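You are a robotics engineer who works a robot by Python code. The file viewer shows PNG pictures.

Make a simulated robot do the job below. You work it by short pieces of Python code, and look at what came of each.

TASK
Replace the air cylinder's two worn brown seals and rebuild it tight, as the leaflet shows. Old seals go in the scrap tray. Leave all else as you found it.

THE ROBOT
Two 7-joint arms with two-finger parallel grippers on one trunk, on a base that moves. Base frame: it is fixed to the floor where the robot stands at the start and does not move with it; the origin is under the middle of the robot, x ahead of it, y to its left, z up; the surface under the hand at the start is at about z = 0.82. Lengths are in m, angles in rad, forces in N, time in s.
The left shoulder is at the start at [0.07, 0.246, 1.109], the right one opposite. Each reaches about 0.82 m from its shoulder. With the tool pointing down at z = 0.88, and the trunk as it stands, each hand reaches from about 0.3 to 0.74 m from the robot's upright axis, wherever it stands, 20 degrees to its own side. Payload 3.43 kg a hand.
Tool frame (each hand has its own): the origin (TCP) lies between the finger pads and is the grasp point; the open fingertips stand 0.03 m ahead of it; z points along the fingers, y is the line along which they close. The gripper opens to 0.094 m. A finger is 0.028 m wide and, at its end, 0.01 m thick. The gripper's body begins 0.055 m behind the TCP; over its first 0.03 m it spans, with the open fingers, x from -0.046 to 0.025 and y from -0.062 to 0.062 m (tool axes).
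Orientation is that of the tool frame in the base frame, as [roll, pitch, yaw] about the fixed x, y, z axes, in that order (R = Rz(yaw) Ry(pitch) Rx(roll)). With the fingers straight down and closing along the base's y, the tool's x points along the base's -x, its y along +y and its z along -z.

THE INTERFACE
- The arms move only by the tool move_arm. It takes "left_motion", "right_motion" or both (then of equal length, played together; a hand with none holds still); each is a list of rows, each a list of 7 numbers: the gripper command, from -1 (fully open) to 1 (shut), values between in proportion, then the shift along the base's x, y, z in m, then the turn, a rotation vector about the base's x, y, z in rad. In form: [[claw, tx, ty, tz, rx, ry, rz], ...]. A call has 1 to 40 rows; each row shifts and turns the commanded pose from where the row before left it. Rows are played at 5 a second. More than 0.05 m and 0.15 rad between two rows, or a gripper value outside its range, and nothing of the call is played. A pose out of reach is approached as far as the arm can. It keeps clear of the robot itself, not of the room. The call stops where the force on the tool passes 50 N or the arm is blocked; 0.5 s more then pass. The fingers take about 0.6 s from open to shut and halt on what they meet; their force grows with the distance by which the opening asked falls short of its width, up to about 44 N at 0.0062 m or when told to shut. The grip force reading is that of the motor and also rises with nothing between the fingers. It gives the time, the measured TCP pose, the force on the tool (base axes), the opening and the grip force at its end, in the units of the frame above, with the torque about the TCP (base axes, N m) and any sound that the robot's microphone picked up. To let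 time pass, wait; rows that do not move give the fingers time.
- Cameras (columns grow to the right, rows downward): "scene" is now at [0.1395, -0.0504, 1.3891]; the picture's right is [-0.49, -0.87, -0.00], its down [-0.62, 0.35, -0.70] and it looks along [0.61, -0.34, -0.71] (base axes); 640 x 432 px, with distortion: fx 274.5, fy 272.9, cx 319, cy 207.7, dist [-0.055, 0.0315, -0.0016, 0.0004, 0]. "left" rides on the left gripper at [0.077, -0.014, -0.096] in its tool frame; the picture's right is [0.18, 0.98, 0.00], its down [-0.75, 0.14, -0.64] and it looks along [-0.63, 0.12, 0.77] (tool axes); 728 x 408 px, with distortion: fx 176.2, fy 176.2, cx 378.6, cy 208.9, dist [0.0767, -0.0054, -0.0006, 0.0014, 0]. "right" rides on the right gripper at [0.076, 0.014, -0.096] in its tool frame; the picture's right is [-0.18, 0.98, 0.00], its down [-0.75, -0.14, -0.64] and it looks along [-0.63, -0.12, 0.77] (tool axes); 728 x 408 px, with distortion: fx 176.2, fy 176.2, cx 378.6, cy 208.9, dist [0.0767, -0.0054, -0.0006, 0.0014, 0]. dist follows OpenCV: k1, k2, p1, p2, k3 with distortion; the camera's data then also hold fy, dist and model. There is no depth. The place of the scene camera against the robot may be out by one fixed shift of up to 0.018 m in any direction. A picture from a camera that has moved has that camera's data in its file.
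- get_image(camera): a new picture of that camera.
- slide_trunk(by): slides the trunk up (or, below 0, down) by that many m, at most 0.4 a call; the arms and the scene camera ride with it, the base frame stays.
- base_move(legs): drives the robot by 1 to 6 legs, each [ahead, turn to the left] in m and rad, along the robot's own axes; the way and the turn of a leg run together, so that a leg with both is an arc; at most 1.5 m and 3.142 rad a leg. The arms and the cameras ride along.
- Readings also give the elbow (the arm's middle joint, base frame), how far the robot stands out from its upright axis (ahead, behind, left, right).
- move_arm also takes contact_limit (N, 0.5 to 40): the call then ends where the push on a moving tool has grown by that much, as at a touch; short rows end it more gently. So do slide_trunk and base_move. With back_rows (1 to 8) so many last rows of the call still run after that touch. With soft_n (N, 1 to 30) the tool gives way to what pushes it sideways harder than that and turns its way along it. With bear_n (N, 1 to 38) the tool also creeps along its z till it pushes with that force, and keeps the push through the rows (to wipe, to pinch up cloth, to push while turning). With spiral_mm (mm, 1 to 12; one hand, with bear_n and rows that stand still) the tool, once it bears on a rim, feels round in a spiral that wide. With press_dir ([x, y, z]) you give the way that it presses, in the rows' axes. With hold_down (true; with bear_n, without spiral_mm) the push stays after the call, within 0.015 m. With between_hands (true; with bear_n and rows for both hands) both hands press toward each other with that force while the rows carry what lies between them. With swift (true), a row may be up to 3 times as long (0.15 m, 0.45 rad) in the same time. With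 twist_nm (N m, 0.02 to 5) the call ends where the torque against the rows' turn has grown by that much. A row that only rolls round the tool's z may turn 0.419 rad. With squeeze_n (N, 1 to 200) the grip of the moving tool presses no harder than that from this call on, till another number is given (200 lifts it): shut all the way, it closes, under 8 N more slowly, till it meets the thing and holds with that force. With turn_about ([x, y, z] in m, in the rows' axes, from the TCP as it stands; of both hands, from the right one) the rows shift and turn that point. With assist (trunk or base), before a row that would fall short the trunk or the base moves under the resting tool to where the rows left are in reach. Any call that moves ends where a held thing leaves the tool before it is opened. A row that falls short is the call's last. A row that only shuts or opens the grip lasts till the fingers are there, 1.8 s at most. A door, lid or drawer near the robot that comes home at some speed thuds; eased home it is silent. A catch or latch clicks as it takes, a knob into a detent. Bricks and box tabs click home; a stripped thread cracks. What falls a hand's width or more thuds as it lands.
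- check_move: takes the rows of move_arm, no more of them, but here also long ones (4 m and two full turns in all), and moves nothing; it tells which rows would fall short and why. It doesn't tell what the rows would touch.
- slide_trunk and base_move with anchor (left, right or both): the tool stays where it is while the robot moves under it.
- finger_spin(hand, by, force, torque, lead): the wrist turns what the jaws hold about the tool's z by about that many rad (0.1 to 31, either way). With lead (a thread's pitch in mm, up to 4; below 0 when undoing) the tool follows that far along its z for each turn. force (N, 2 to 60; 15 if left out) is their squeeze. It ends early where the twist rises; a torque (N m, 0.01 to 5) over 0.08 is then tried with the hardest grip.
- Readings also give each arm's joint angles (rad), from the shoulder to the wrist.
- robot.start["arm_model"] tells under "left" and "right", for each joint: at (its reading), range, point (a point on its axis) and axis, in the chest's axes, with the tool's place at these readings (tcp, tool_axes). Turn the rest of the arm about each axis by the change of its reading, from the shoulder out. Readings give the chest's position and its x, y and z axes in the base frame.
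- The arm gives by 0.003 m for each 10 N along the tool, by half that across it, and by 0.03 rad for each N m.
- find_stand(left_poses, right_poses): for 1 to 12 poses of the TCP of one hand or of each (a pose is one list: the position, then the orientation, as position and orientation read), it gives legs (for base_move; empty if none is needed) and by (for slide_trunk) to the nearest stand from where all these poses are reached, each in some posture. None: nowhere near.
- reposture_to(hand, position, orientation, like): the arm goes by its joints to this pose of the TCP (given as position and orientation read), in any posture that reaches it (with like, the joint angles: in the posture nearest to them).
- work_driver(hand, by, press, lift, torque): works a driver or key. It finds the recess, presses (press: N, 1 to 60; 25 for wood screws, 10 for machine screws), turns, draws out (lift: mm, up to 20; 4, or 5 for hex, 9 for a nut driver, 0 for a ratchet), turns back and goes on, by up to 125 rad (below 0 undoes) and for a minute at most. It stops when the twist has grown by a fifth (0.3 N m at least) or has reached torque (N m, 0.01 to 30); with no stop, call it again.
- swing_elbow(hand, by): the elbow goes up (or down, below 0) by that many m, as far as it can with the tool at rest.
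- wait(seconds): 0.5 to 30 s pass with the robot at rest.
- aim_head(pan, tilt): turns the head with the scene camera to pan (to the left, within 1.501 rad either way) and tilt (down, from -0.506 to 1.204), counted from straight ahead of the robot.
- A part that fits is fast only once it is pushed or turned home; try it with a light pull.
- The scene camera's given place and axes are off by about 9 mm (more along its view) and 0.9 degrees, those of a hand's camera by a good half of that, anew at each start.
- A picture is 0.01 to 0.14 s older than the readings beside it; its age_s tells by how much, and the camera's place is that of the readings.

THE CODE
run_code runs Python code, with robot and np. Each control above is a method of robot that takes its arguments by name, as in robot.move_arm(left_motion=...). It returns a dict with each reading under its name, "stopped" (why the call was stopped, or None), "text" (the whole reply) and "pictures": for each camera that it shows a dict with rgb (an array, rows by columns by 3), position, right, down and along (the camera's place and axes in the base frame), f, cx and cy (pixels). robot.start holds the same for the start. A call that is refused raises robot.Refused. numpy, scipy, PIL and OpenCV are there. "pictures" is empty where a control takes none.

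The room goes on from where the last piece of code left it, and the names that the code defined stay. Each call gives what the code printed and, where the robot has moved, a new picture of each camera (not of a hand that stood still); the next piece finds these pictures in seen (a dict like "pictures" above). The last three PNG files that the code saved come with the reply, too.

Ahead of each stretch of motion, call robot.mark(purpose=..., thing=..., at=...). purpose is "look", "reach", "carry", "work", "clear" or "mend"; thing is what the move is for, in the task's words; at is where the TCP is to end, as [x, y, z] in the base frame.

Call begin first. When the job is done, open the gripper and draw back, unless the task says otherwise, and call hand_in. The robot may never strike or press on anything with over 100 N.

Request:
begin()

```text
The code runs in /workdir/runs/start0.
time: 0.0
left_position: [0.4824, -0.0214, 1.1177]
left_orientation: [3.141, 0.0, -3.141]
left_wrist_force: [-0.4, -0.1, -0.3]
left_wrist_torque: [-0.03, -0.02, 0.02]
left_gripper_width: 0.0941
left_finger_force: 0.0
left_joint angles: [2.613, -0.093, 0.733, 1.311, 0.208, -1.648, 1.243]
left_elbow: [0.2357, 0.1979, 1.3457]
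right_position: [0.3968, -0.4328, 1.215]
right_orientation: [-3.141, 0.0, 3.141]
right_wrist_force: [-0.3, -0.3, -0.1]
right_wrist_torque: [0.0, 0.02, 0.03]
right_gripper_width: 0.0942
right_finger_force: 0.1
right_joint angles: [2.96, 1.162, 0.747, 1.597, 0.756, 2.855, 2.192]
right_elbow: [0.1172, -0.504, 1.2355]
trunk travel left (down, up): [-0.689, 0.151]
robot x, y, heading: [-0.0003, 0.0018, 0.0]
stands out: [0.54, 0.272, 0.309, 0.574]
chest position: [0.0009, -0.001, 1.1085]
chest axes: [[1.0, 0.0, -0.0001], [0.0, 1.0, 0.0002], [0.0001, -0.0002, 1.0]]
head pan, tilt: [-0.511, 0.796]
at 0 s; pictures: scene, right, left
```

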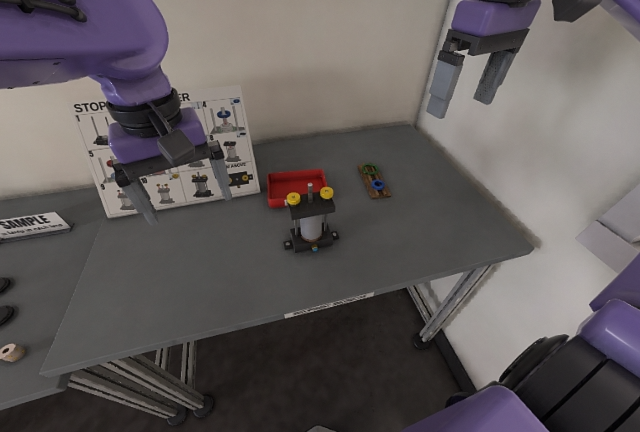

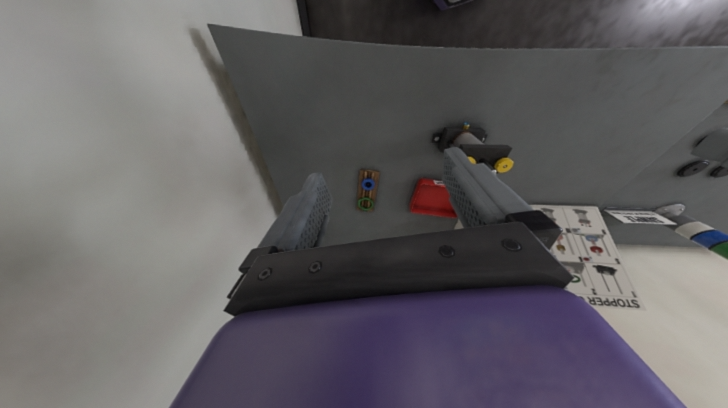

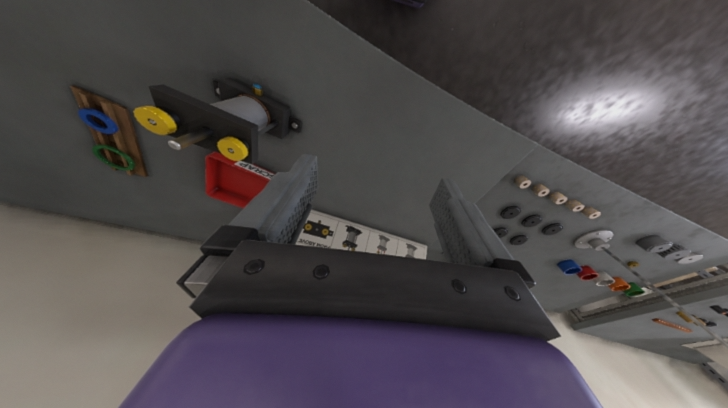

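```python
import cv2, numpy as np
from PIL import Image
S=robot.start
print(S.keys())
for k,v in S['pictures'].items():
    print(k,{a:b for a,b in v.items() if a!='rgb'})
def crop(p,box,scale,name,rot=False):
    im=Image.fromarray(p['rgb'] if isinstance(p,dict) else p).crop(box)
    im=im.resize((int(im.width*scale),int(im.height*scale)),Image.LANCZOS)
    if rot: im=im.rotate(180)
    im.save(name)
crop(S['pictures']['scene'],(60,70,280,230),5,'a.png')
crop(S['pictures']['scene'],(250,150,410,270),7,'b.png')
crop(S['pictures']['right'],(520,190,660,320),7,'c.png',True)
print(S['arm_model'])
```

```text
dict_keys(['stopped', 'text', 'time', 'left_position', 'left_orientation', 'left_wrist_force', 'left_wrist_torque', 'left_gripper_width', 'left_finger_force', 'left_joint angles', 'left_elbow', 'right_position', 'right_orientation', 'right_wrist_force', 'right_wrist_torque', 'right_gripper_width', 'right_finger_force', 'right_joint angles', 'right_elbow', 'trunk travel left (down, up)', 'robot x, y, heading', 'stands out', 'chest position', 'chest axes', 'head pan, tilt', 'pictures', 'arm_model'])
scene {'position': array([ 0.1395, -0.0504,  1.3891]), 'right': array([-4.891e-01, -8.722e-01, -1.000e-04]), 'down': array([-0.6234,  0.3497, -0.6993]), 'along': array([ 0.61  , -0.342 , -0.7148]), 'f': 274.5, 'cx': 319.0, 'cy': 207.7, 'fy': 272.9, 'dist': array([-0.055 ,  0.0315, -0.0016,  0.0004,  0.    ]), 'model': 'radial', 'age_s': 0.083}
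right {'position': array([ 0.3188, -0.4186,  1.311 ]), 'right': array([1.841e-01, 9.829e-01, 5.000e-04]), 'down': array([ 0.754 , -0.1416,  0.6414]), 'along': array([ 0.6306, -0.1176, -0.7672]), 'f': 176.2, 'cx': 378.6, 'cy': 208.9, 'fy': 176.2, 'dist': array([ 0.0767, -0.0054, -0.0006,  0.0014,  0.    ]), 'model': 'radial', 'age_s': 0.101}
left {'position': array([ 0.408 , -0.0357,  1.2132]), 'right': array([-0.1847,  0.9827,  0.0011]), 'down': array([0.7536, 0.1409, 0.6421]), 'along': array([ 0.6309,  0.1195, -0.7666]), 'f': 176.2, 'cx': 378.6, 'cy': 208.9, 'fy': 176.2, 'dist': array([ 0.0767, -0.0054, -0.0006,  0.0014,  0.    ]), 'model': 'radial', 'age_s': 0.111}
{'left': {'at': [2.61258, -0.0918, 0.73304, 1.31074, 0.20682, -1.64724, 1.24337], 'range': [[-1.15192, 2.96706], [-0.40143, 2.56563], [-2.56563, 2.56563], [0.03491, 2.51327], [-2.86234, 2.86234], [-2.86234, 2.86234], [-3.00197, 3.00197]], 'point': [[0.0699, 0.1773, 0.0], [0.0699, 0.2465, 0.0], [0.1135, 0.2386, 0.0747], [0.2335, 0.2003, 0.2363], [0.3202, 0.1313, 0.2436], [0.4838, -0.0205, 0.1998], [0.4839, -0.0205, 0.1448]], 'axis': [[0.0, -1.0, 0.0002], [-0.8633, 0.0001, 0.5046], [-0.5025, 0.0914, -0.8597], [0.612, 0.74, -0.279], [-0.7194, 0.6675, 0.1923], [-0.82, -0.2785, 0.5], [-0.0004, 0.0005, 1.0]], 'slides': [False, False, False, False, False, False, False], 'tcp': [0.4839, -0.0206, 0.0098], 'tool_axes': [[-1.0, -0.0003, -0.0004], [-0.0003, 1.0, -0.0005], [0.0004, -0.0005, -1.0]]}, 'right': {'at': [2.96008, 1.16169, 0.74613, 1.59767, 0.75555, 2.85553, 2.19126], 'range': [[-1.15192, 2.96706], [-0.40143, 2.56563], [-2.56563, 2.56563], [0.03491, 2.51327], [-2.86234, 2.86234], [-2.86234, 2.86234], [-3.00197, 3.00197]], 'point': [[0.0699, -0.1768, 0.0001], [0.0699, -0.246, 0.0001], [0.0761, -0.3257, 0.0341],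 [0.1154, -0.5037, 0.1277], [0.2073, -0.4991, 0.1899], [0.3966, -0.4321, 0.2967], [0.3966, -0.4321, 0.2417]], 'axis': [[0.0, -1.0, 0.0002], [0.9836, 0.0, -0.1804], [0.0718, -0.9174, 0.3914], [-0.5462, 0.2922, 0.7851], [0.8324, 0.2947, 0.4694], [0.7046, 0.5034, -0.5001], [0.0003, -0.0002, -1.0]], 'slides': [False, False, False, False, False, False, False], 'tcp': [0.3966, -0.4321, 0.1067], 'tool_axes': [[-1.0, 0.0, -0.0003], [0.0, 1.0, -0.0002], [0.0003, -0.0002, -1.0]]}}
at 0 s; pictures: a.png, b.png, c.png
```

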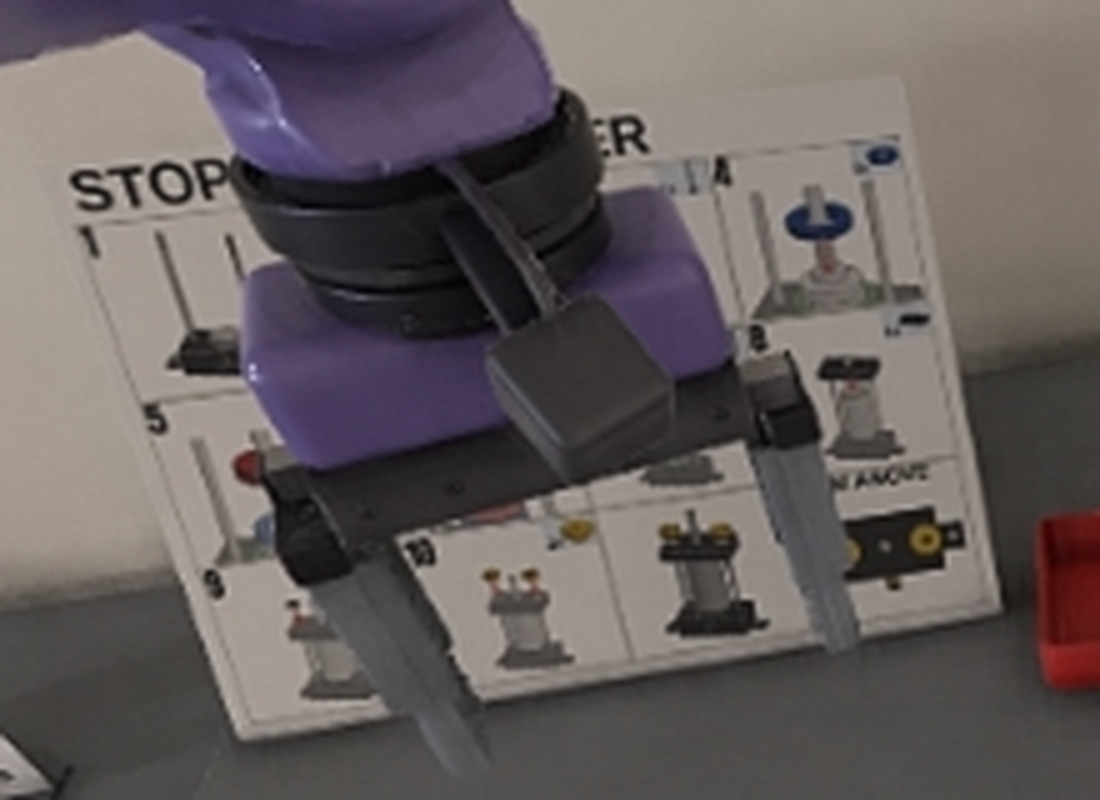

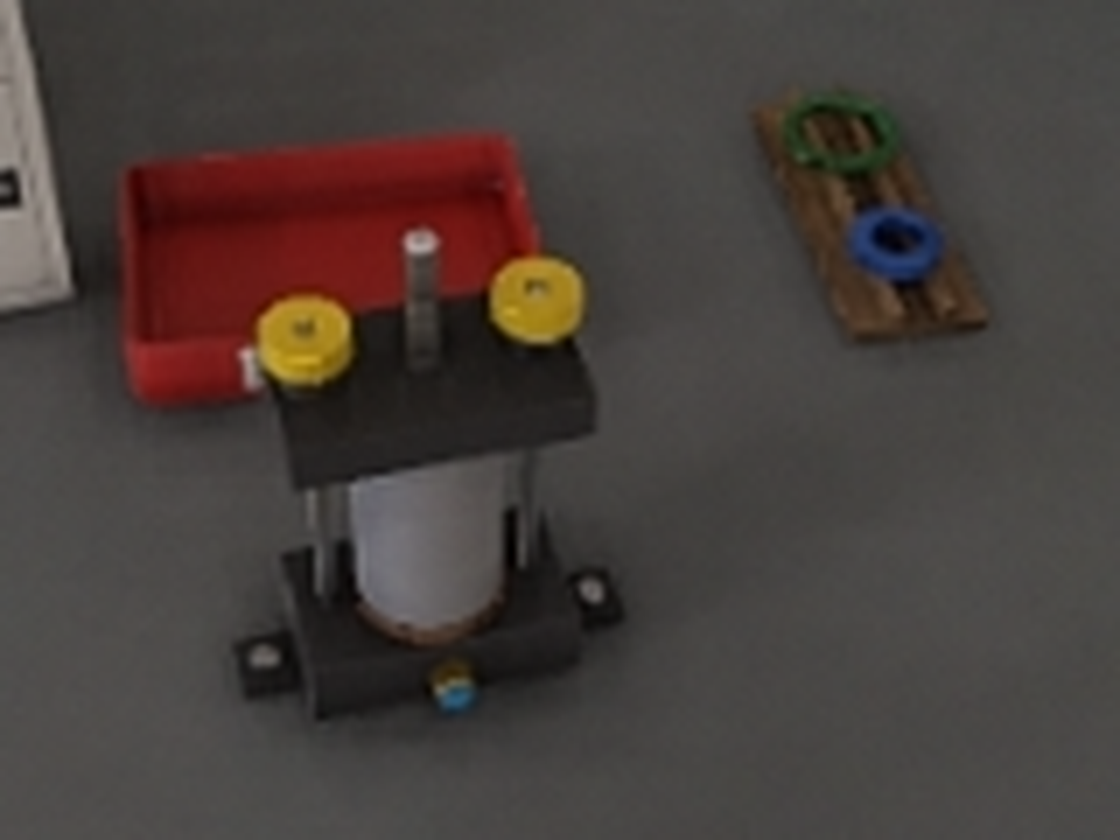

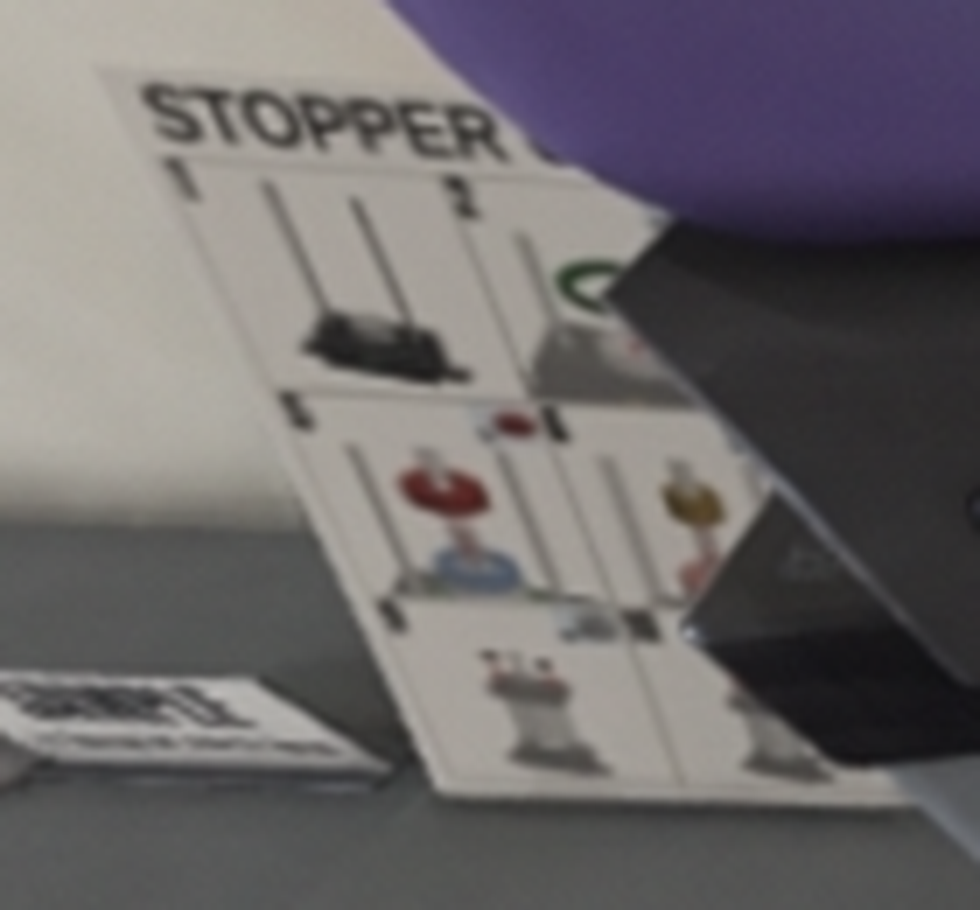

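```python
from scipy.spatial.transform import Rotation as Rot
def Kd(p):
    return np.array([[p['f'],0,p['cx']],[0,p.get('fy',p['f']),p['cy']],[0,0,1.]]),np.array(p['dist'],float)
def camR(p):
    M=np.stack([p['right'],p['down'],p['along']],1)
    u,s,vt=np.linalg.svd(M); return u@vt
def ray(p,uv):
    K,d=Kd(p)
    xy=cv2.undistortPointsIter(np.array(uv,float).reshape(1,1,2),K,d,None,None,(cv2.TERM_CRITERIA_COUNT|cv2.TERM_CRITERIA_EPS,100,1e-10)).ravel()
    v=camR(p)@np.array([xy[0],xy[1],1.]); return np.array(p['position'],float),v/np.linalg.norm(v)
def proj(p,X):
    K,d=Kd(p); X=np.atleast_2d(np.array(X,float))
    Xc=(X-p['position'])@camR(p)
    uv,_=cv2.projectPoints(Xc,np.zeros(3),np.zeros(3),K,d); return uv.reshape(-1,2)
def onz(p,uv,z):
    o,v=ray(p,uv); return o+v*(z-o[2])/v[2]
def tri(*obs):
    A=np.zeros((3,3));b=np.zeros(3);rs=[ray(p,uv) for p,uv in obs]
    for o,v in rs:
        M=np.eye(3)-np.outer(v,v);A+=M;b+=M@o
    X=np.linalg.solve(A,b)
    return X,[round(float(np.linalg.norm(np.cross(X-o,v))),4) for o,v in rs]
np.set_printoptions(precision=4,suppress=True,linewidth=150)
P0=S['pictures']
crop(P0['left'],(50,60,320,220),5,'a.png')
crop(P0['right'],(340,105,540,225),6,'b.png')
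crop(P0['left'],(480,160,728,330),5,'c.png',True)
sc=P0['scene']
for n,uv in dict(fl=(41,375),fr=(537,250),br=(412,124),bl=(108,219),leafBL=(108,218),leafBR=(260,192),tray=(298,190),blue=(378,184.5),green=(370,169),bolt1=(287.7,244),bolt2=(334.5,234.5)).items():
    print(n,onz(sc,uv,0.82))
print(tri((sc,(293.5,197)),(P0['left'],(233,149)),(P0['right'],(505,164))))
print(tri((sc,(326.8,191)),(P0['left'],(155,120))))
print(tri((sc,(378,184.5)),(P0['left'],(98,121)),(P0['right'],(368,184))))
print(tri((sc,(370,169)),(P0['left'],(113,158)),(P0['right'],(366,203))))
```

```text
fl [0.497  0.3325 0.82  ]
fr [ 0.2173 -0.7352  0.82  ]
br [ 0.8649 -0.9043  0.82  ]
bl [0.8787 0.2242 0.82  ]
leafBL [0.8831 0.2241 0.82  ]
leafBR [ 0.7734 -0.1973  0.82  ]
tray [ 0.7243 -0.3037  0.82  ]
blue [ 0.6238 -0.5365  0.82  ]
green [ 0.7012 -0.5627  0.82  ]
bolt1 [ 0.5499 -0.1882  0.82  ]
bolt2 [ 0.5179 -0.3096  0.82  ]
(array([ 0.5313, -0.2058,  0.9836]), [0.0081, 0.0054, 0.008])
(array([ 0.5248, -0.2851,  0.9743]), [0.0054, 0.0054])
(array([ 0.6026, -0.5074,  0.843 ]), [0.0074, 0.0055, 0.0044])
(array([ 0.675 , -0.5307,  0.8443]), [0.0079, 0.0062, 0.0055])
at 0 s; pictures: a.png, b.png, c.png
```

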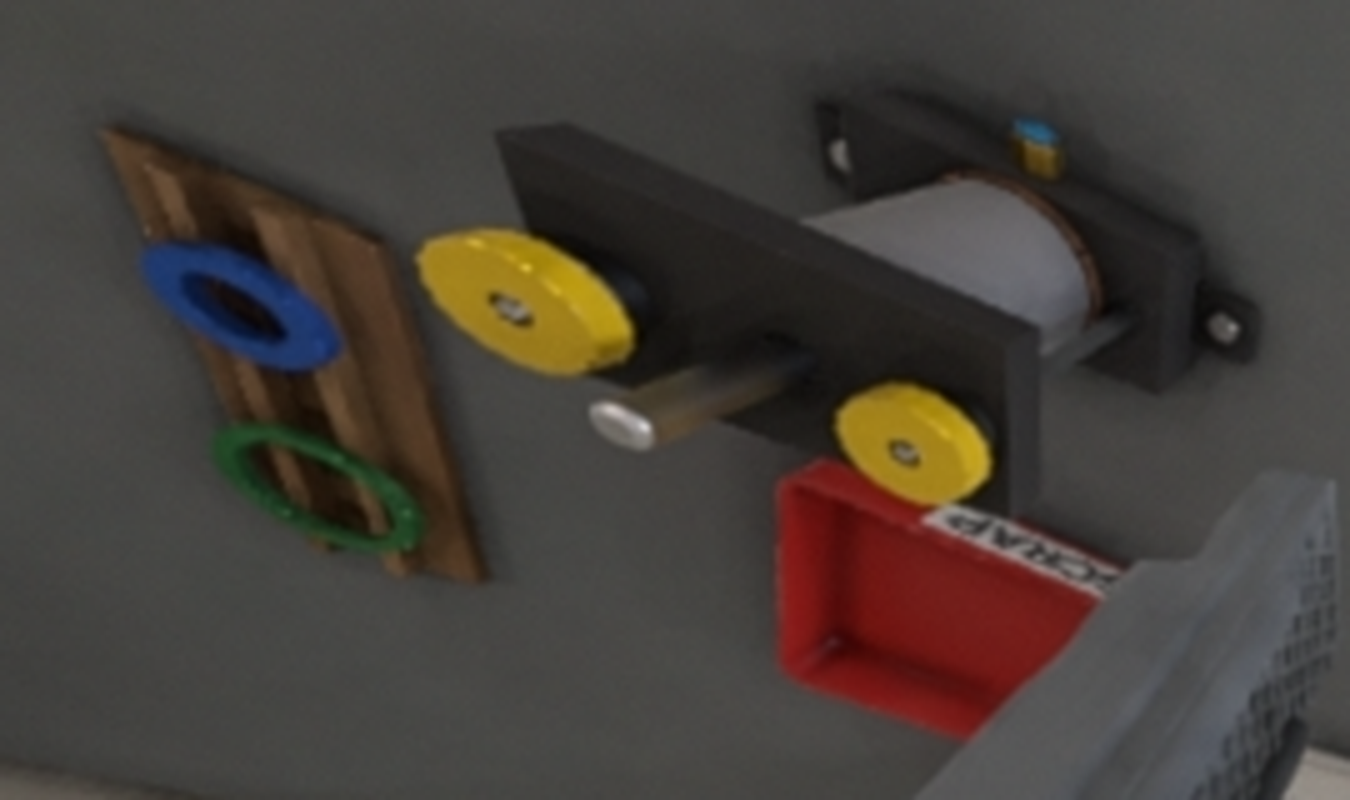

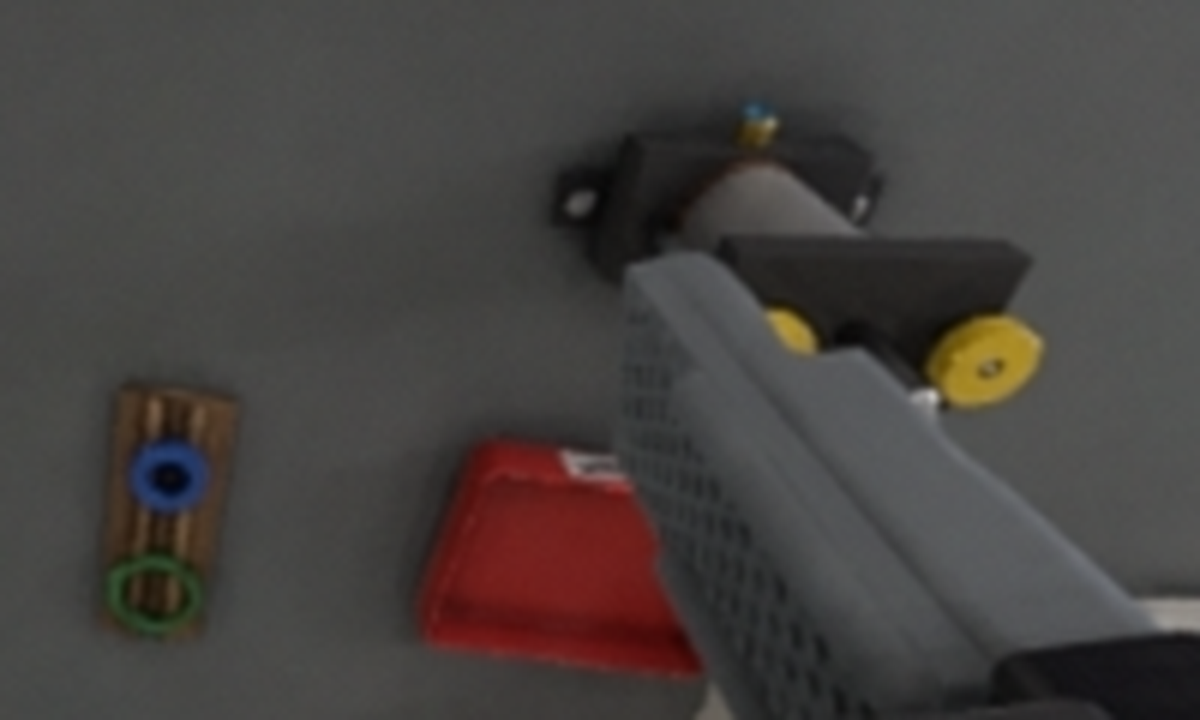

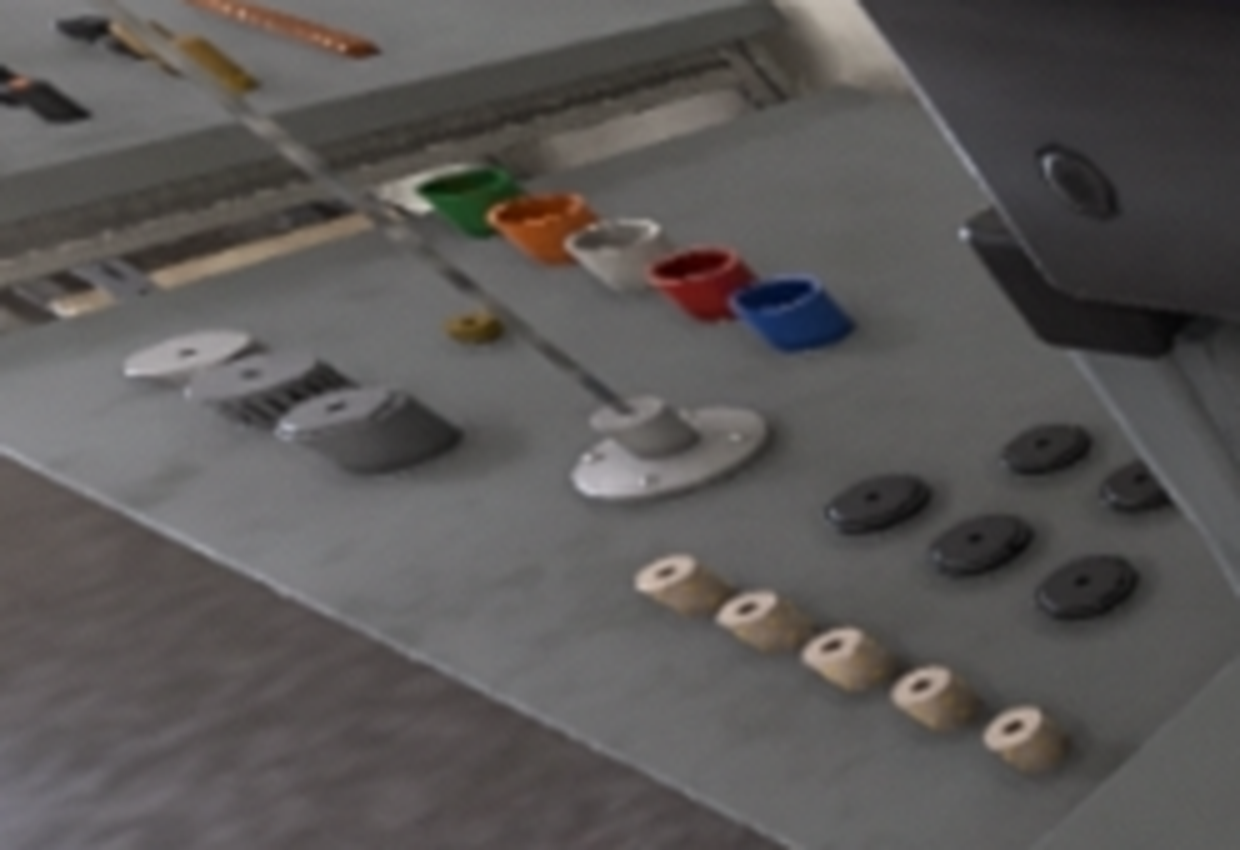

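```python
print('TL',tri((sc,(68,97)),(P0['right'],(646,310.5))))
print('BL',tri((sc,(108,218)),(P0['right'],(597.5,206.5)),(P0['left'],(427,246))))
print('table FR',tri((sc,(537,250)),(P0['right'],(207,24))))
print('rod top',tri((sc,(310.2,184.5)),(P0['left'],(174.5,145)),(P0['right'],(494.3,172))))
print('nutL',tri((P0['left'],(231,150.5)),(P0['right'],(505,166.3))))
print('boltR',tri((P0['left'],(217.6,91)),(P0['right'],(436.7,138.7)),(sc,(334.5,234.5))))
print('boltL',tri((P0['left'],(294.5,125.3)),(P0['right'],(483.3,139.3)),(sc,(287.7,244))))
print('port',tri((P0['left'],(257,86.5)),(P0['right'],(466.3,123.7)),(sc,(315,249.3))))
r=robot.find_stand(right_poses=[[0.675,-0.53,0.87,3.1416,0,3.1416],[0.70,-0.29,0.9,3.1416,0,3.1416],[0.525,-0.245,1.1,3.1416,0,3.1416],[0.525,-0.245,0.87,3.1416,0,3.1416]])
print(r['text'])
```

```text
TL (array([0.9703, 0.1569, 1.1028]), [0.0186, 0.0186])
BL (array([0.8481, 0.2122, 0.8339]), [0.0103, 0.0121, 0.0019])
table FR (array([ 0.2241, -0.7285,  0.8189]), [0.0088, 0.0088])
rod top (array([ 0.5233, -0.2407,  1.0128]), [0.0066, 0.0053, 0.0057])
nutL (array([ 0.5334, -0.204 ,  0.9807]), [0.0038, 0.0038])
boltR (array([ 0.5088, -0.2999,  0.8328]), [0.0042, 0.0039, 0.0035])
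boltL (array([ 0.5372, -0.1818,  0.8329]), [0.0041, 0.0056, 0.004])
port (array([ 0.4866, -0.232 ,  0.8381]), [0.0038, 0.0049, 0.0037])
legs: [[0.0, -0.464], [0.1677, 0.0], [0.0, 0.464]]
by: 0.0
at 0 s; pictures: scene
```

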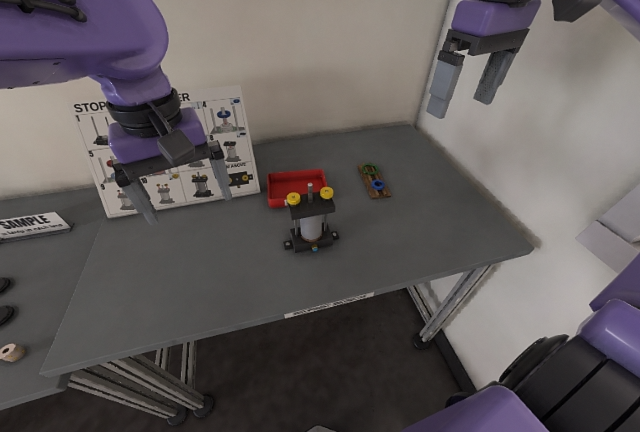

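```python
AM=S['arm_model']
def fk(hand,q,chest=np.array([0.0009,-0.001,1.1085])):
    m=AM[hand]; T=np.eye(4); pts=[]
    for i in range(7):
        a=np.array(m['axis'][i]);a=a/np.linalg.norm(a);p=np.array(m['point'][i])
        pts.append(T[:3,:3]@p+T[:3,3]+chest)
        R=Rot.from_rotvec(a*(q[i]-m['at'][i])).as_matrix();Ti=np.eye(4);Ti[:3,:3]=R;Ti[:3,3]=p-R@p
        T=T@Ti
    return T[:3,:3]@np.array(m['tcp'])+T[:3,3]+chest, T[:3,:3]@np.array(m['tool_axes']).T, np.array(pts)
def pose(r,h): return np.array(r[h+'_position'],float),Rot.from_euler('xyz',r[h+'_orientation'])
def Rtool(az,tilt,roll=0):
    # az: heading of lean (deg), tilt from straight down (deg), roll about tool z
    return Rot.from_euler('z',az,degrees=True)*Rot.from_euler('y',-tilt,degrees=True)*Rot.from_matrix(np.diag([-1.,1,-1]))*Rot.from_euler('z',roll,degrees=True)
def seg(p0,R0,p1,R1,g0,g1,step=0.035,astep=0.13,n=None,ease=True):
    dp=np.array(p1)-p0; rv=(R1*R0.inv()).as_rotvec()
    L=max(np.linalg.norm(dp)/step,np.linalg.norm(rv)/astep)
    if n is None: n=max(1,int(np.ceil(L*(1.25 if ease else 1))))+(1 if ease and L>1 else 0)
    w=np.ones(n)
    if ease and n>=4: w[0]=w[-1]=0.45
    if ease and n>=8: w[1]=w[-2]=0.8
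    w/=w.sum(); c=np.cumsum(w)
    return [[float(g0+(g1-g0)*c[i]),*(dp*w[i]).tolist(),*(rv*w[i]).tolist()] for i in range(n)]
last=S
pL,RL=pose(S,'left')
for az,tilt,roll,P in [(-75,85,180,[0.47,-0.05,0.97]),(-70,65,0,[0.46,-0.07,1.0]),(-60,65,0,[0.43,-0.07,1.0]),(-60,60,0,[0.43,-0.06,1.0]),(-60,85,-179,[0.43,-0.07,0.97])]:
    rows=seg(pL,RL,P,Rtool(az,tilt,roll),-1,-1)
    r=robot.check_move(left_motion=rows); print(az,tilt,roll,len(rows),r['text']); print({k:v for k,v in r.items() if k not in('text','pictures')})
```

```text
-75 85 180 23 every row is in reach
{'stopped': None, 'every row is in reach': ''}
-70 65 0 17 every row is in reach
{'stopped': None, 'every row is in reach': ''}
-60 65 0 16 every row is in reach
{'stopped': None, 'every row is in reach': ''}
-60 60 0 15 every row is in reach
{'stopped': None, 'every row is in reach': ''}
-60 85 -179 24 every row is in reach
{'stopped': None, 'every row is in reach': ''}
at 0 s; pictures: scene
```

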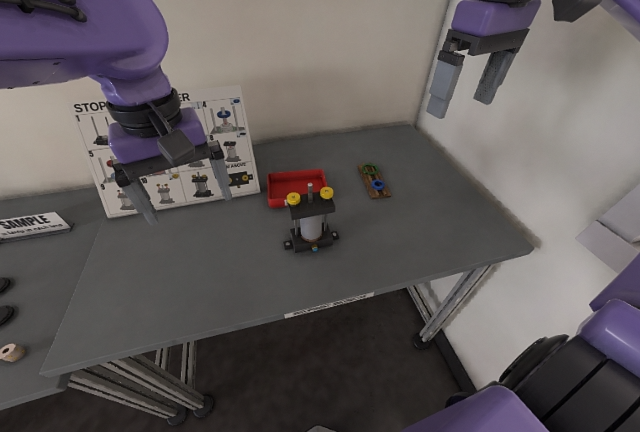

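```python
def cam_in_tool(r,h):
    p,R=pose(r,h); c=r['pictures'][h]
    return R.inv().apply(c['position']-p), R.inv().as_matrix()@camR(c)
CT={h:cam_in_tool(S,h) for h in('left','right')}
print(CT)
def vcam(h,p,R):
    c=dict(P0[h]); M=R.as_matrix()@CT[h][1]
    c.update(position=np.array(p)+R.apply(CT[h][0]),right=M[:,0],down=M[:,1],along=M[:,2]); return c
C0=np.array([0.524,-0.242]); U=np.array([0.253,0.967]); N=np.array([0.967,-0.253])
def preview(h,p,R,name):
    c=vcam(h,p,R); im=P0[h]['rgb'].copy()
    def line(a,b,col):
        pts=proj(c,np.linspace(a,b,20)); cv2.polylines(im,[pts.astype(np.int32)],False,col,2)
    line([*C0,0.82],[*C0,1.06],(255,0,0))
    for s in(-1,1): line([*(C0+s*0.042*U),0.82],[*(C0+s*0.042*U),0.98],(0,255,0))
    L=[[0.95,0.17,1.10],[0.845,-0.24,1.10],[0.755,-0.19,0.825],[0.86,0.215,0.825]]
    for i in range(4): line(L[i],L[(i+1)%4],(0,255,255))
    print(c['position']); return im
ims=[]
for az,tilt,P in [(-20,75,[0.53,-0.01,0.99]),(-25,72,[0.52,-0.03,0.99]),(-15,75,[0.52,0.0,0.99]),(-35,72,[0.50,-0.04,0.99])]:
    ims.append(preview('left',P,Rtool(az,tilt),''))
    print(robot.check_move(left_motion=seg(pL,RL,P,Rtool(az,tilt),-1,-1))['text'])
Image.fromarray(np.vstack([np.hstack(ims[:2]),np.hstack(ims[2:])])).save('a.png')
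```

```text
{'left': (array([ 0.0744, -0.0142, -0.0955]), array([[ 0.1841, -0.7536, -0.631 ],
       [ 0.9829,  0.1408,  0.1186],
       [-0.0005, -0.642 ,  0.7667]])), 'right': (array([ 0.078 ,  0.0141, -0.096 ]), array([[-0.1835, -0.7541, -0.6306],
       [ 0.983 , -0.1415, -0.1168],
       [-0.0011, -0.6413,  0.7673]]))}
[0.4204 0.0148 0.9428]
every row is in reach
[0.4108 0.0052 0.9487]
every row is in reach
[0.4086 0.0151 0.9428]
every row is in reach
[0.3986 0.0137 0.9487]
every row is in reach
at 0 s; pictures: scene, a.png
```

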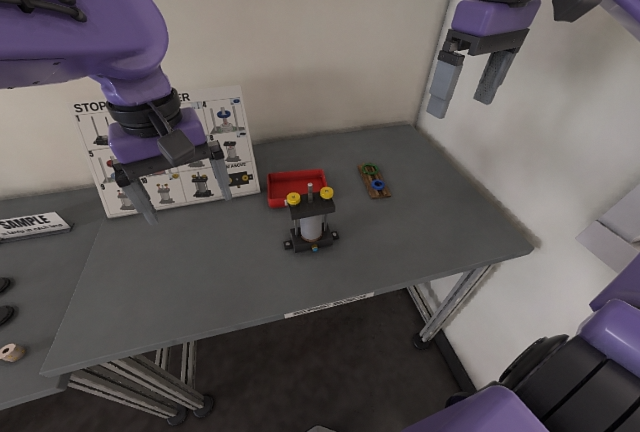

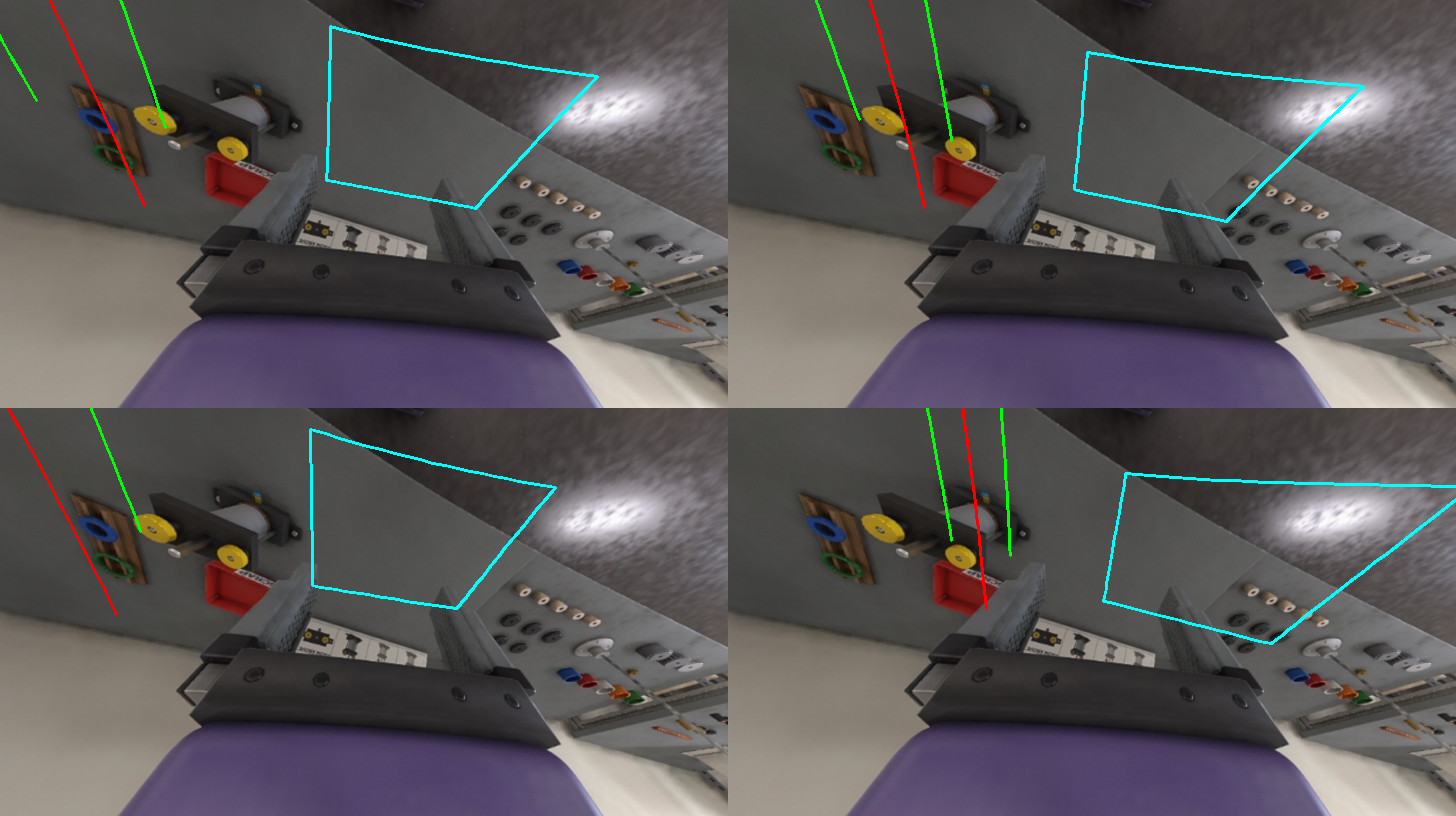

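```python
CT['left']=(np.array([0.077,-0.014,-0.096]),CT['left'][1]); CT['right']=(np.array([0.076,0.014,-0.096]),CT['right'][1])
ims=[]
for az,tilt,roll,P in [(-25,60,0,[0.535,-0.04,0.96]),(-30,62,0,[0.53,-0.05,0.96]),(-25,70,-20,[0.53,-0.04,0.97]),(-25,70,20,[0.53,-0.04,0.97])]:
    ims.append(preview('left',P,Rtool(az,tilt,roll),''))
    print(robot.check_move(left_motion=seg(pL,RL,P,Rtool(az,tilt,roll),-1,-1))['text'])
Image.fromarray(np.vstack([np.hstack(ims[:2]),np.hstack(ims[2:])])).save('a.png')
```

```text
[ 0.4188 -0.0013  0.9413]
every row is in reach
[ 0.4183 -0.0017  0.9371]
every row is in reach
[ 0.4106 -0.0279  0.9393]
every row is in reach
[0.4299 0.0212 0.9303]
every row is in reach
at 0 s; pictures: scene, a.png
```

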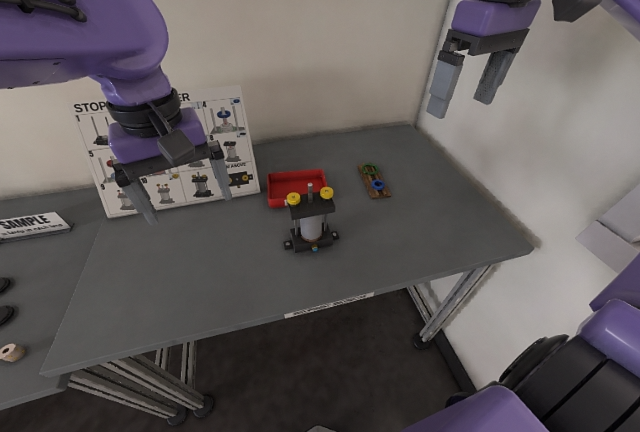

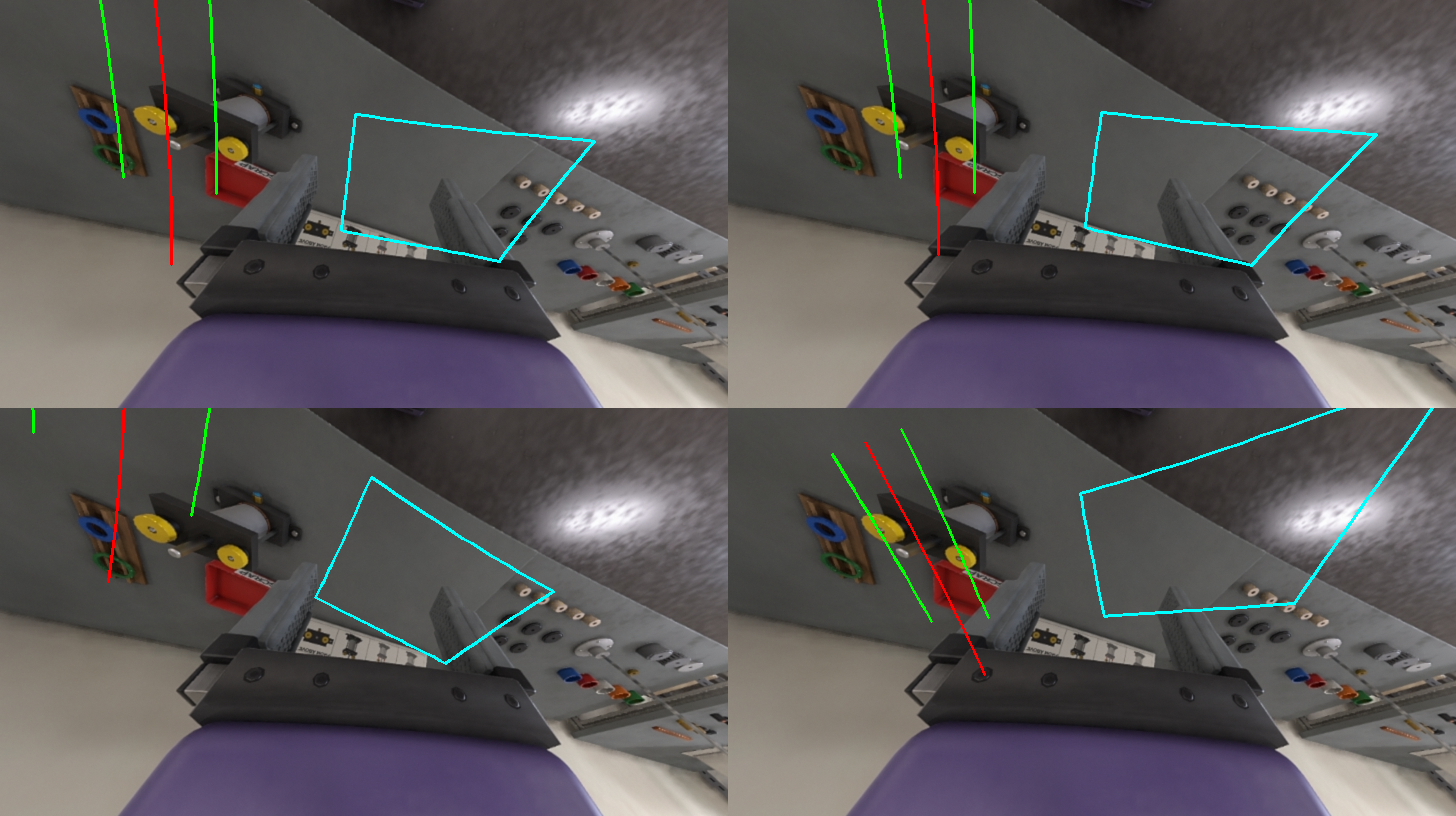

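```python
ims=[]
for az,tilt,roll,P in [(-17,68,22,[0.55,-0.02,0.975]),(-15,68,25,[0.55,-0.03,0.975]),(-20,66,18,[0.55,-0.03,0.975]),(-12,68,28,[0.55,-0.03,0.975])]:
    ims.append(preview('left',P,Rtool(az,tilt,roll),''))
    print(robot.check_move(left_motion=seg(pL,RL,P,Rtool(az,tilt,roll),-1,-1))['text'])
Image.fromarray(np.vstack([np.hstack(ims[:2]),np.hstack(ims[2:])])).save('a.png')
```

```text
[0.4421 0.0296 0.9399]
every row is in reach
[0.4418 0.0196 0.9408]
every row is in reach
[0.4415 0.0206 0.9432]
every row is in reach
[0.4406 0.0176 0.9418]
every row is in reach
at 0 s; pictures: scene, a.png
```

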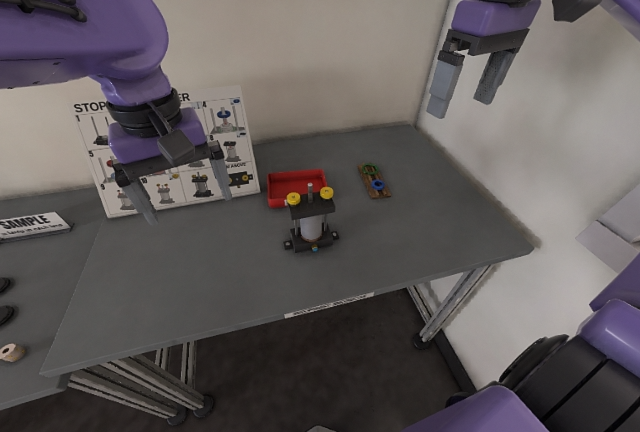

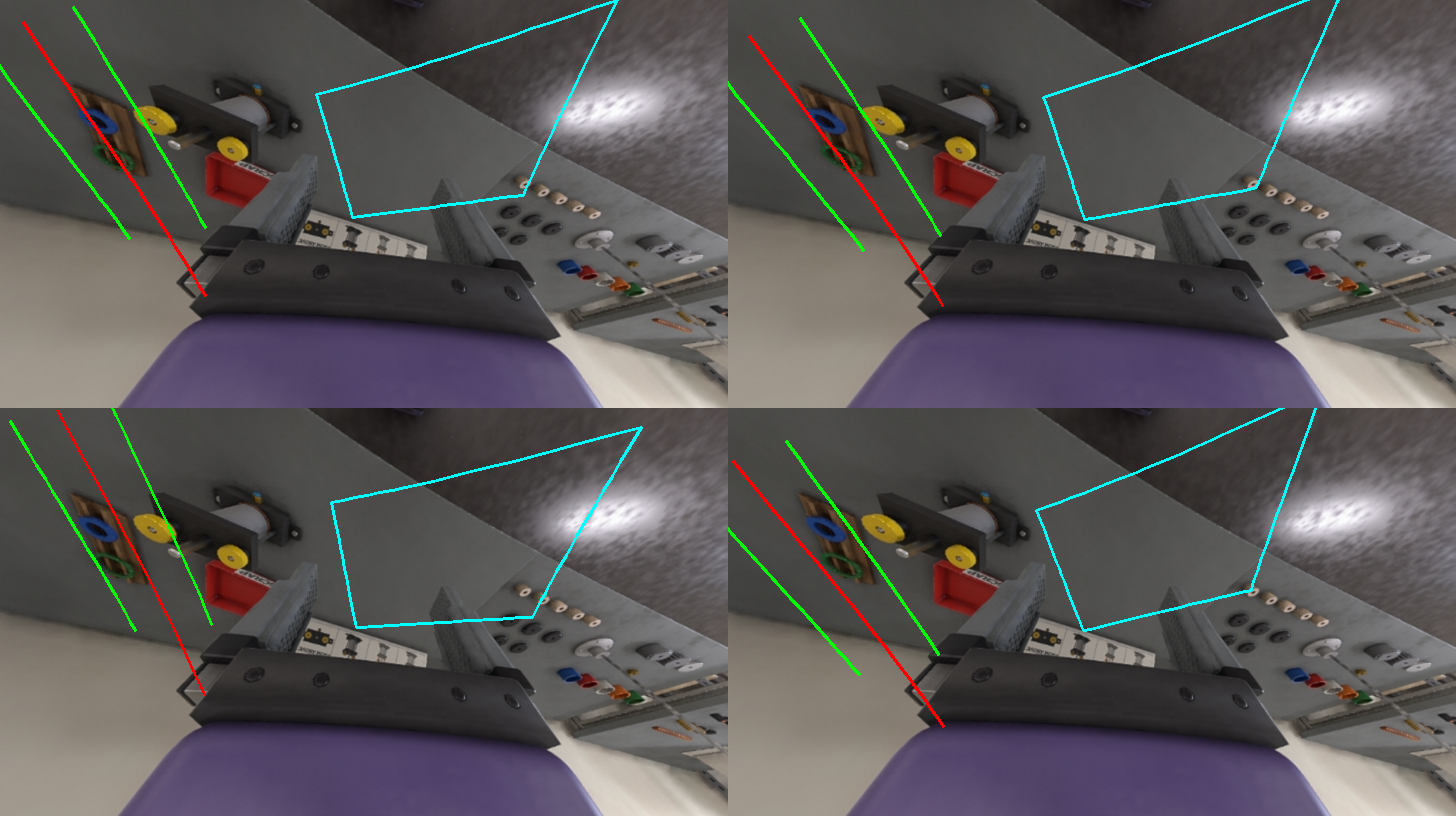

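```python
PLs=np.array([0.55,-0.025,0.975]); RLs=Rtool(-18,68,21)
robot.mark(purpose="look",thing="leaflet",at=PLs.tolist())
r=robot.move_arm(left_motion=seg(np.array([0.4845,-0.0215,1.118]),RL,PLs,RLs,-1,-1)); last=r
print(r['text'])
def avg(cam,n=8):
    ps=[robot.get_image(camera=cam)['pictures'][cam] for i in range(n)]
    p=dict(ps[-1]); p['rgbf']=np.mean([q['rgb'].astype(float) for q in ps],0); p['rgb']=p['rgbf'].round().astype(np.uint8)
    print(cam,'pos std',np.std([q['position'] for q in ps],0),'pix std',np.std([q['rgb'].astype(float) for q in ps],0).mean())
    return p
```

```text
time: 3.8
left_position: [0.5497, -0.0227, 0.9758]
left_orientation: [2.424, 1.048, 2.033]
left_wrist_force: [0.1, 0.1, -0.3]
left_wrist_torque: [-0.01, 0.02, -0.01]
left_gripper_width: 0.0941
left_finger_force: 0.0
left_joint angles: [2.356, 0.035, 0.696, 2.019, -2.414, -1.025, 2.346]
left_elbow: [0.2901, 0.2352, 1.2977]
right_position: [0.3971, -0.433, 1.2148]
right_orientation: [-3.141, 0.0, 3.141]
right_wrist_force: [0.6, 0.1, 0.2]
right_wrist_torque: [-0.02, -0.02, -0.02]
right_gripper_width: 0.0942
right_finger_force: 0.0
right_joint angles: [2.96, 1.161, 0.745, 1.595, 0.756, 2.855, 2.189]
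right_elbow: [0.1172, -0.504, 1.2355]
left joints allow a turn about the tool's z of: [0.873, -2.269]
trunk travel left (down, up): [-0.689, 0.151]
robot x, y, heading: [-0.0003, 0.0018, 0.0]
stands out: [0.604, 0.272, 0.314, 0.574]
chest position: [0.0008, -0.0005, 1.1081]
chest axes: [[1.0, 0.0, -0.0002], [0.0, 1.0, 0.0001], [0.0002, -0.0001, 1.0]]
head pan, tilt: [-0.511, 0.796]
at 4 s; pictures: scene, left
```

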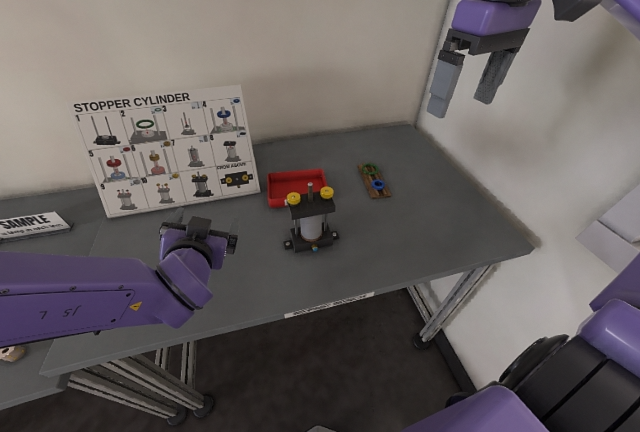

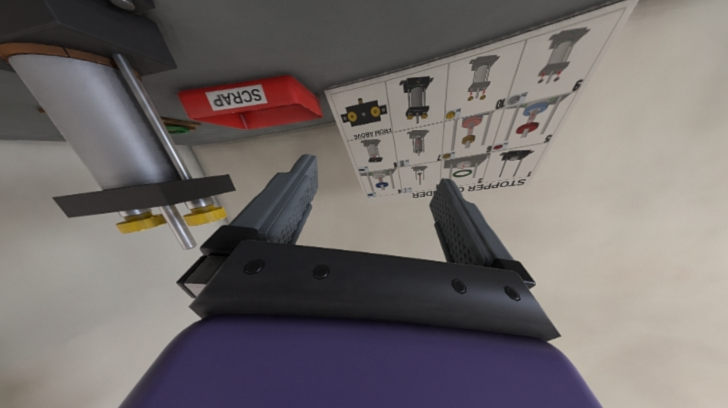

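```python
L1=avg('left',10); S1=avg('scene',10); R1=avg('right',6)
def view(p,target,half,size=1000,up=(0,0,1),gain=1.0,gamma=1.0):
    # virtual upright pinhole view toward target, half = half-width at the target (m)
    o=np.array(p['position']); a=np.array(target,float)-o; D=np.linalg.norm(a); a/=D
    rt=np.cross(a,up); rt/=np.linalg.norm(rt); dn=np.cross(a,rt)
    W,H=(size,size) if np.isscalar(size) else size
    f=W/2*D/half
    xs,ys=np.meshgrid((np.arange(W)-W/2)/f,(np.arange(H)-H/2)/f)
    V=(a+xs[...,None]*rt+ys[...,None]*dn)@camR(p)
    x=V[...,0]/V[...,2];y=V[...,1]/V[...,2];K,d=Kd(p);r2=x*x+y*y;k=1+d[0]*r2+d[1]*r2**2+d[4]*r2**3
    xd=x*k+2*d[2]*x*y+d[3]*(r2+2*x*x); yd=y*k+d[2]*(r2+2*y*y)+2*d[3]*x*y
    src=p.get('rgbf',p['rgb']).astype(np.float32)
    im=cv2.remap(src,(K[0,0]*xd+K[0,2]).astype(np.float32),(K[1,1]*yd+K[1,2]).astype(np.float32),cv2.INTER_CUBIC)
    im=(255*(np.clip(im*gain,0,255)/255)**gamma).astype(np.uint8)
    return dict(rgb=im,position=o,right=rt,down=dn,along=a,f=f,fy=f,cx=W/2,cy=H/2,dist=np.zeros(5))
def save(p,name): Image.fromarray(p['rgb'] if isinstance(p,dict) else p).save(name)
def rect(p,corners,W=1500,H=1050):
    K,d=Kd(p)
    xy=cv2.undistortPointsIter(np.array(corners,float).reshape(-1,1,2),K,d,None,None,(3,100,1e-10)).reshape(-1,2)
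    Hm=cv2.getPerspectiveTransform(np.float32([[0,0],[W,0],[W,H],[0,H]]),np.float32(xy))
    g=np.stack(np.meshgrid(np.arange(W),np.arange(H)),-1).reshape(-1,1,2).astype(np.float64)
    q=cv2.perspectiveTransform(g,Hm).reshape(H,W,2); x=q[...,0];y=q[...,1];r2=x*x+y*y;k=1+d[0]*r2+d[1]*r2**2
    xd=x*k+2*d[2]*x*y+d[3]*(r2+2*x*x); yd=y*k+d[2]*(r2+2*y*y)+2*d[3]*x*y
    src=p['rgbf'].astype(np.float32); src=src+0.8*(src-cv2.GaussianBlur(src,(0,0),1.0))
    return np.clip(1.35*cv2.remap(src,(K[0,0]*xd+K[0,2]).astype(np.float32),(K[1,1]*yd+K[1,2]).astype(np.float32),cv2.INTER_LANCZOS4),0,255).astype(np.uint8)
save(rect(L1,[(526,189),(366,200),(324,91),(640,-4)]),'a.png')
save(rect(S1,[(68,97),(240,85),(260,192),(108,218)]),'b.png')
save(view(L1,[0.524,-0.242,0.92],0.115,1100,gain=1.4),'c.png')
```

```text
left pos std [0. 0. 0.] pix std 5.168822648038324
scene pos std [0. 0. 0.] pix std 0.7131199794586497
right pos std [0. 0. 0.] pix std 2.1130207538489882
at 4 s; pictures: a.png, b.png, c.png
```

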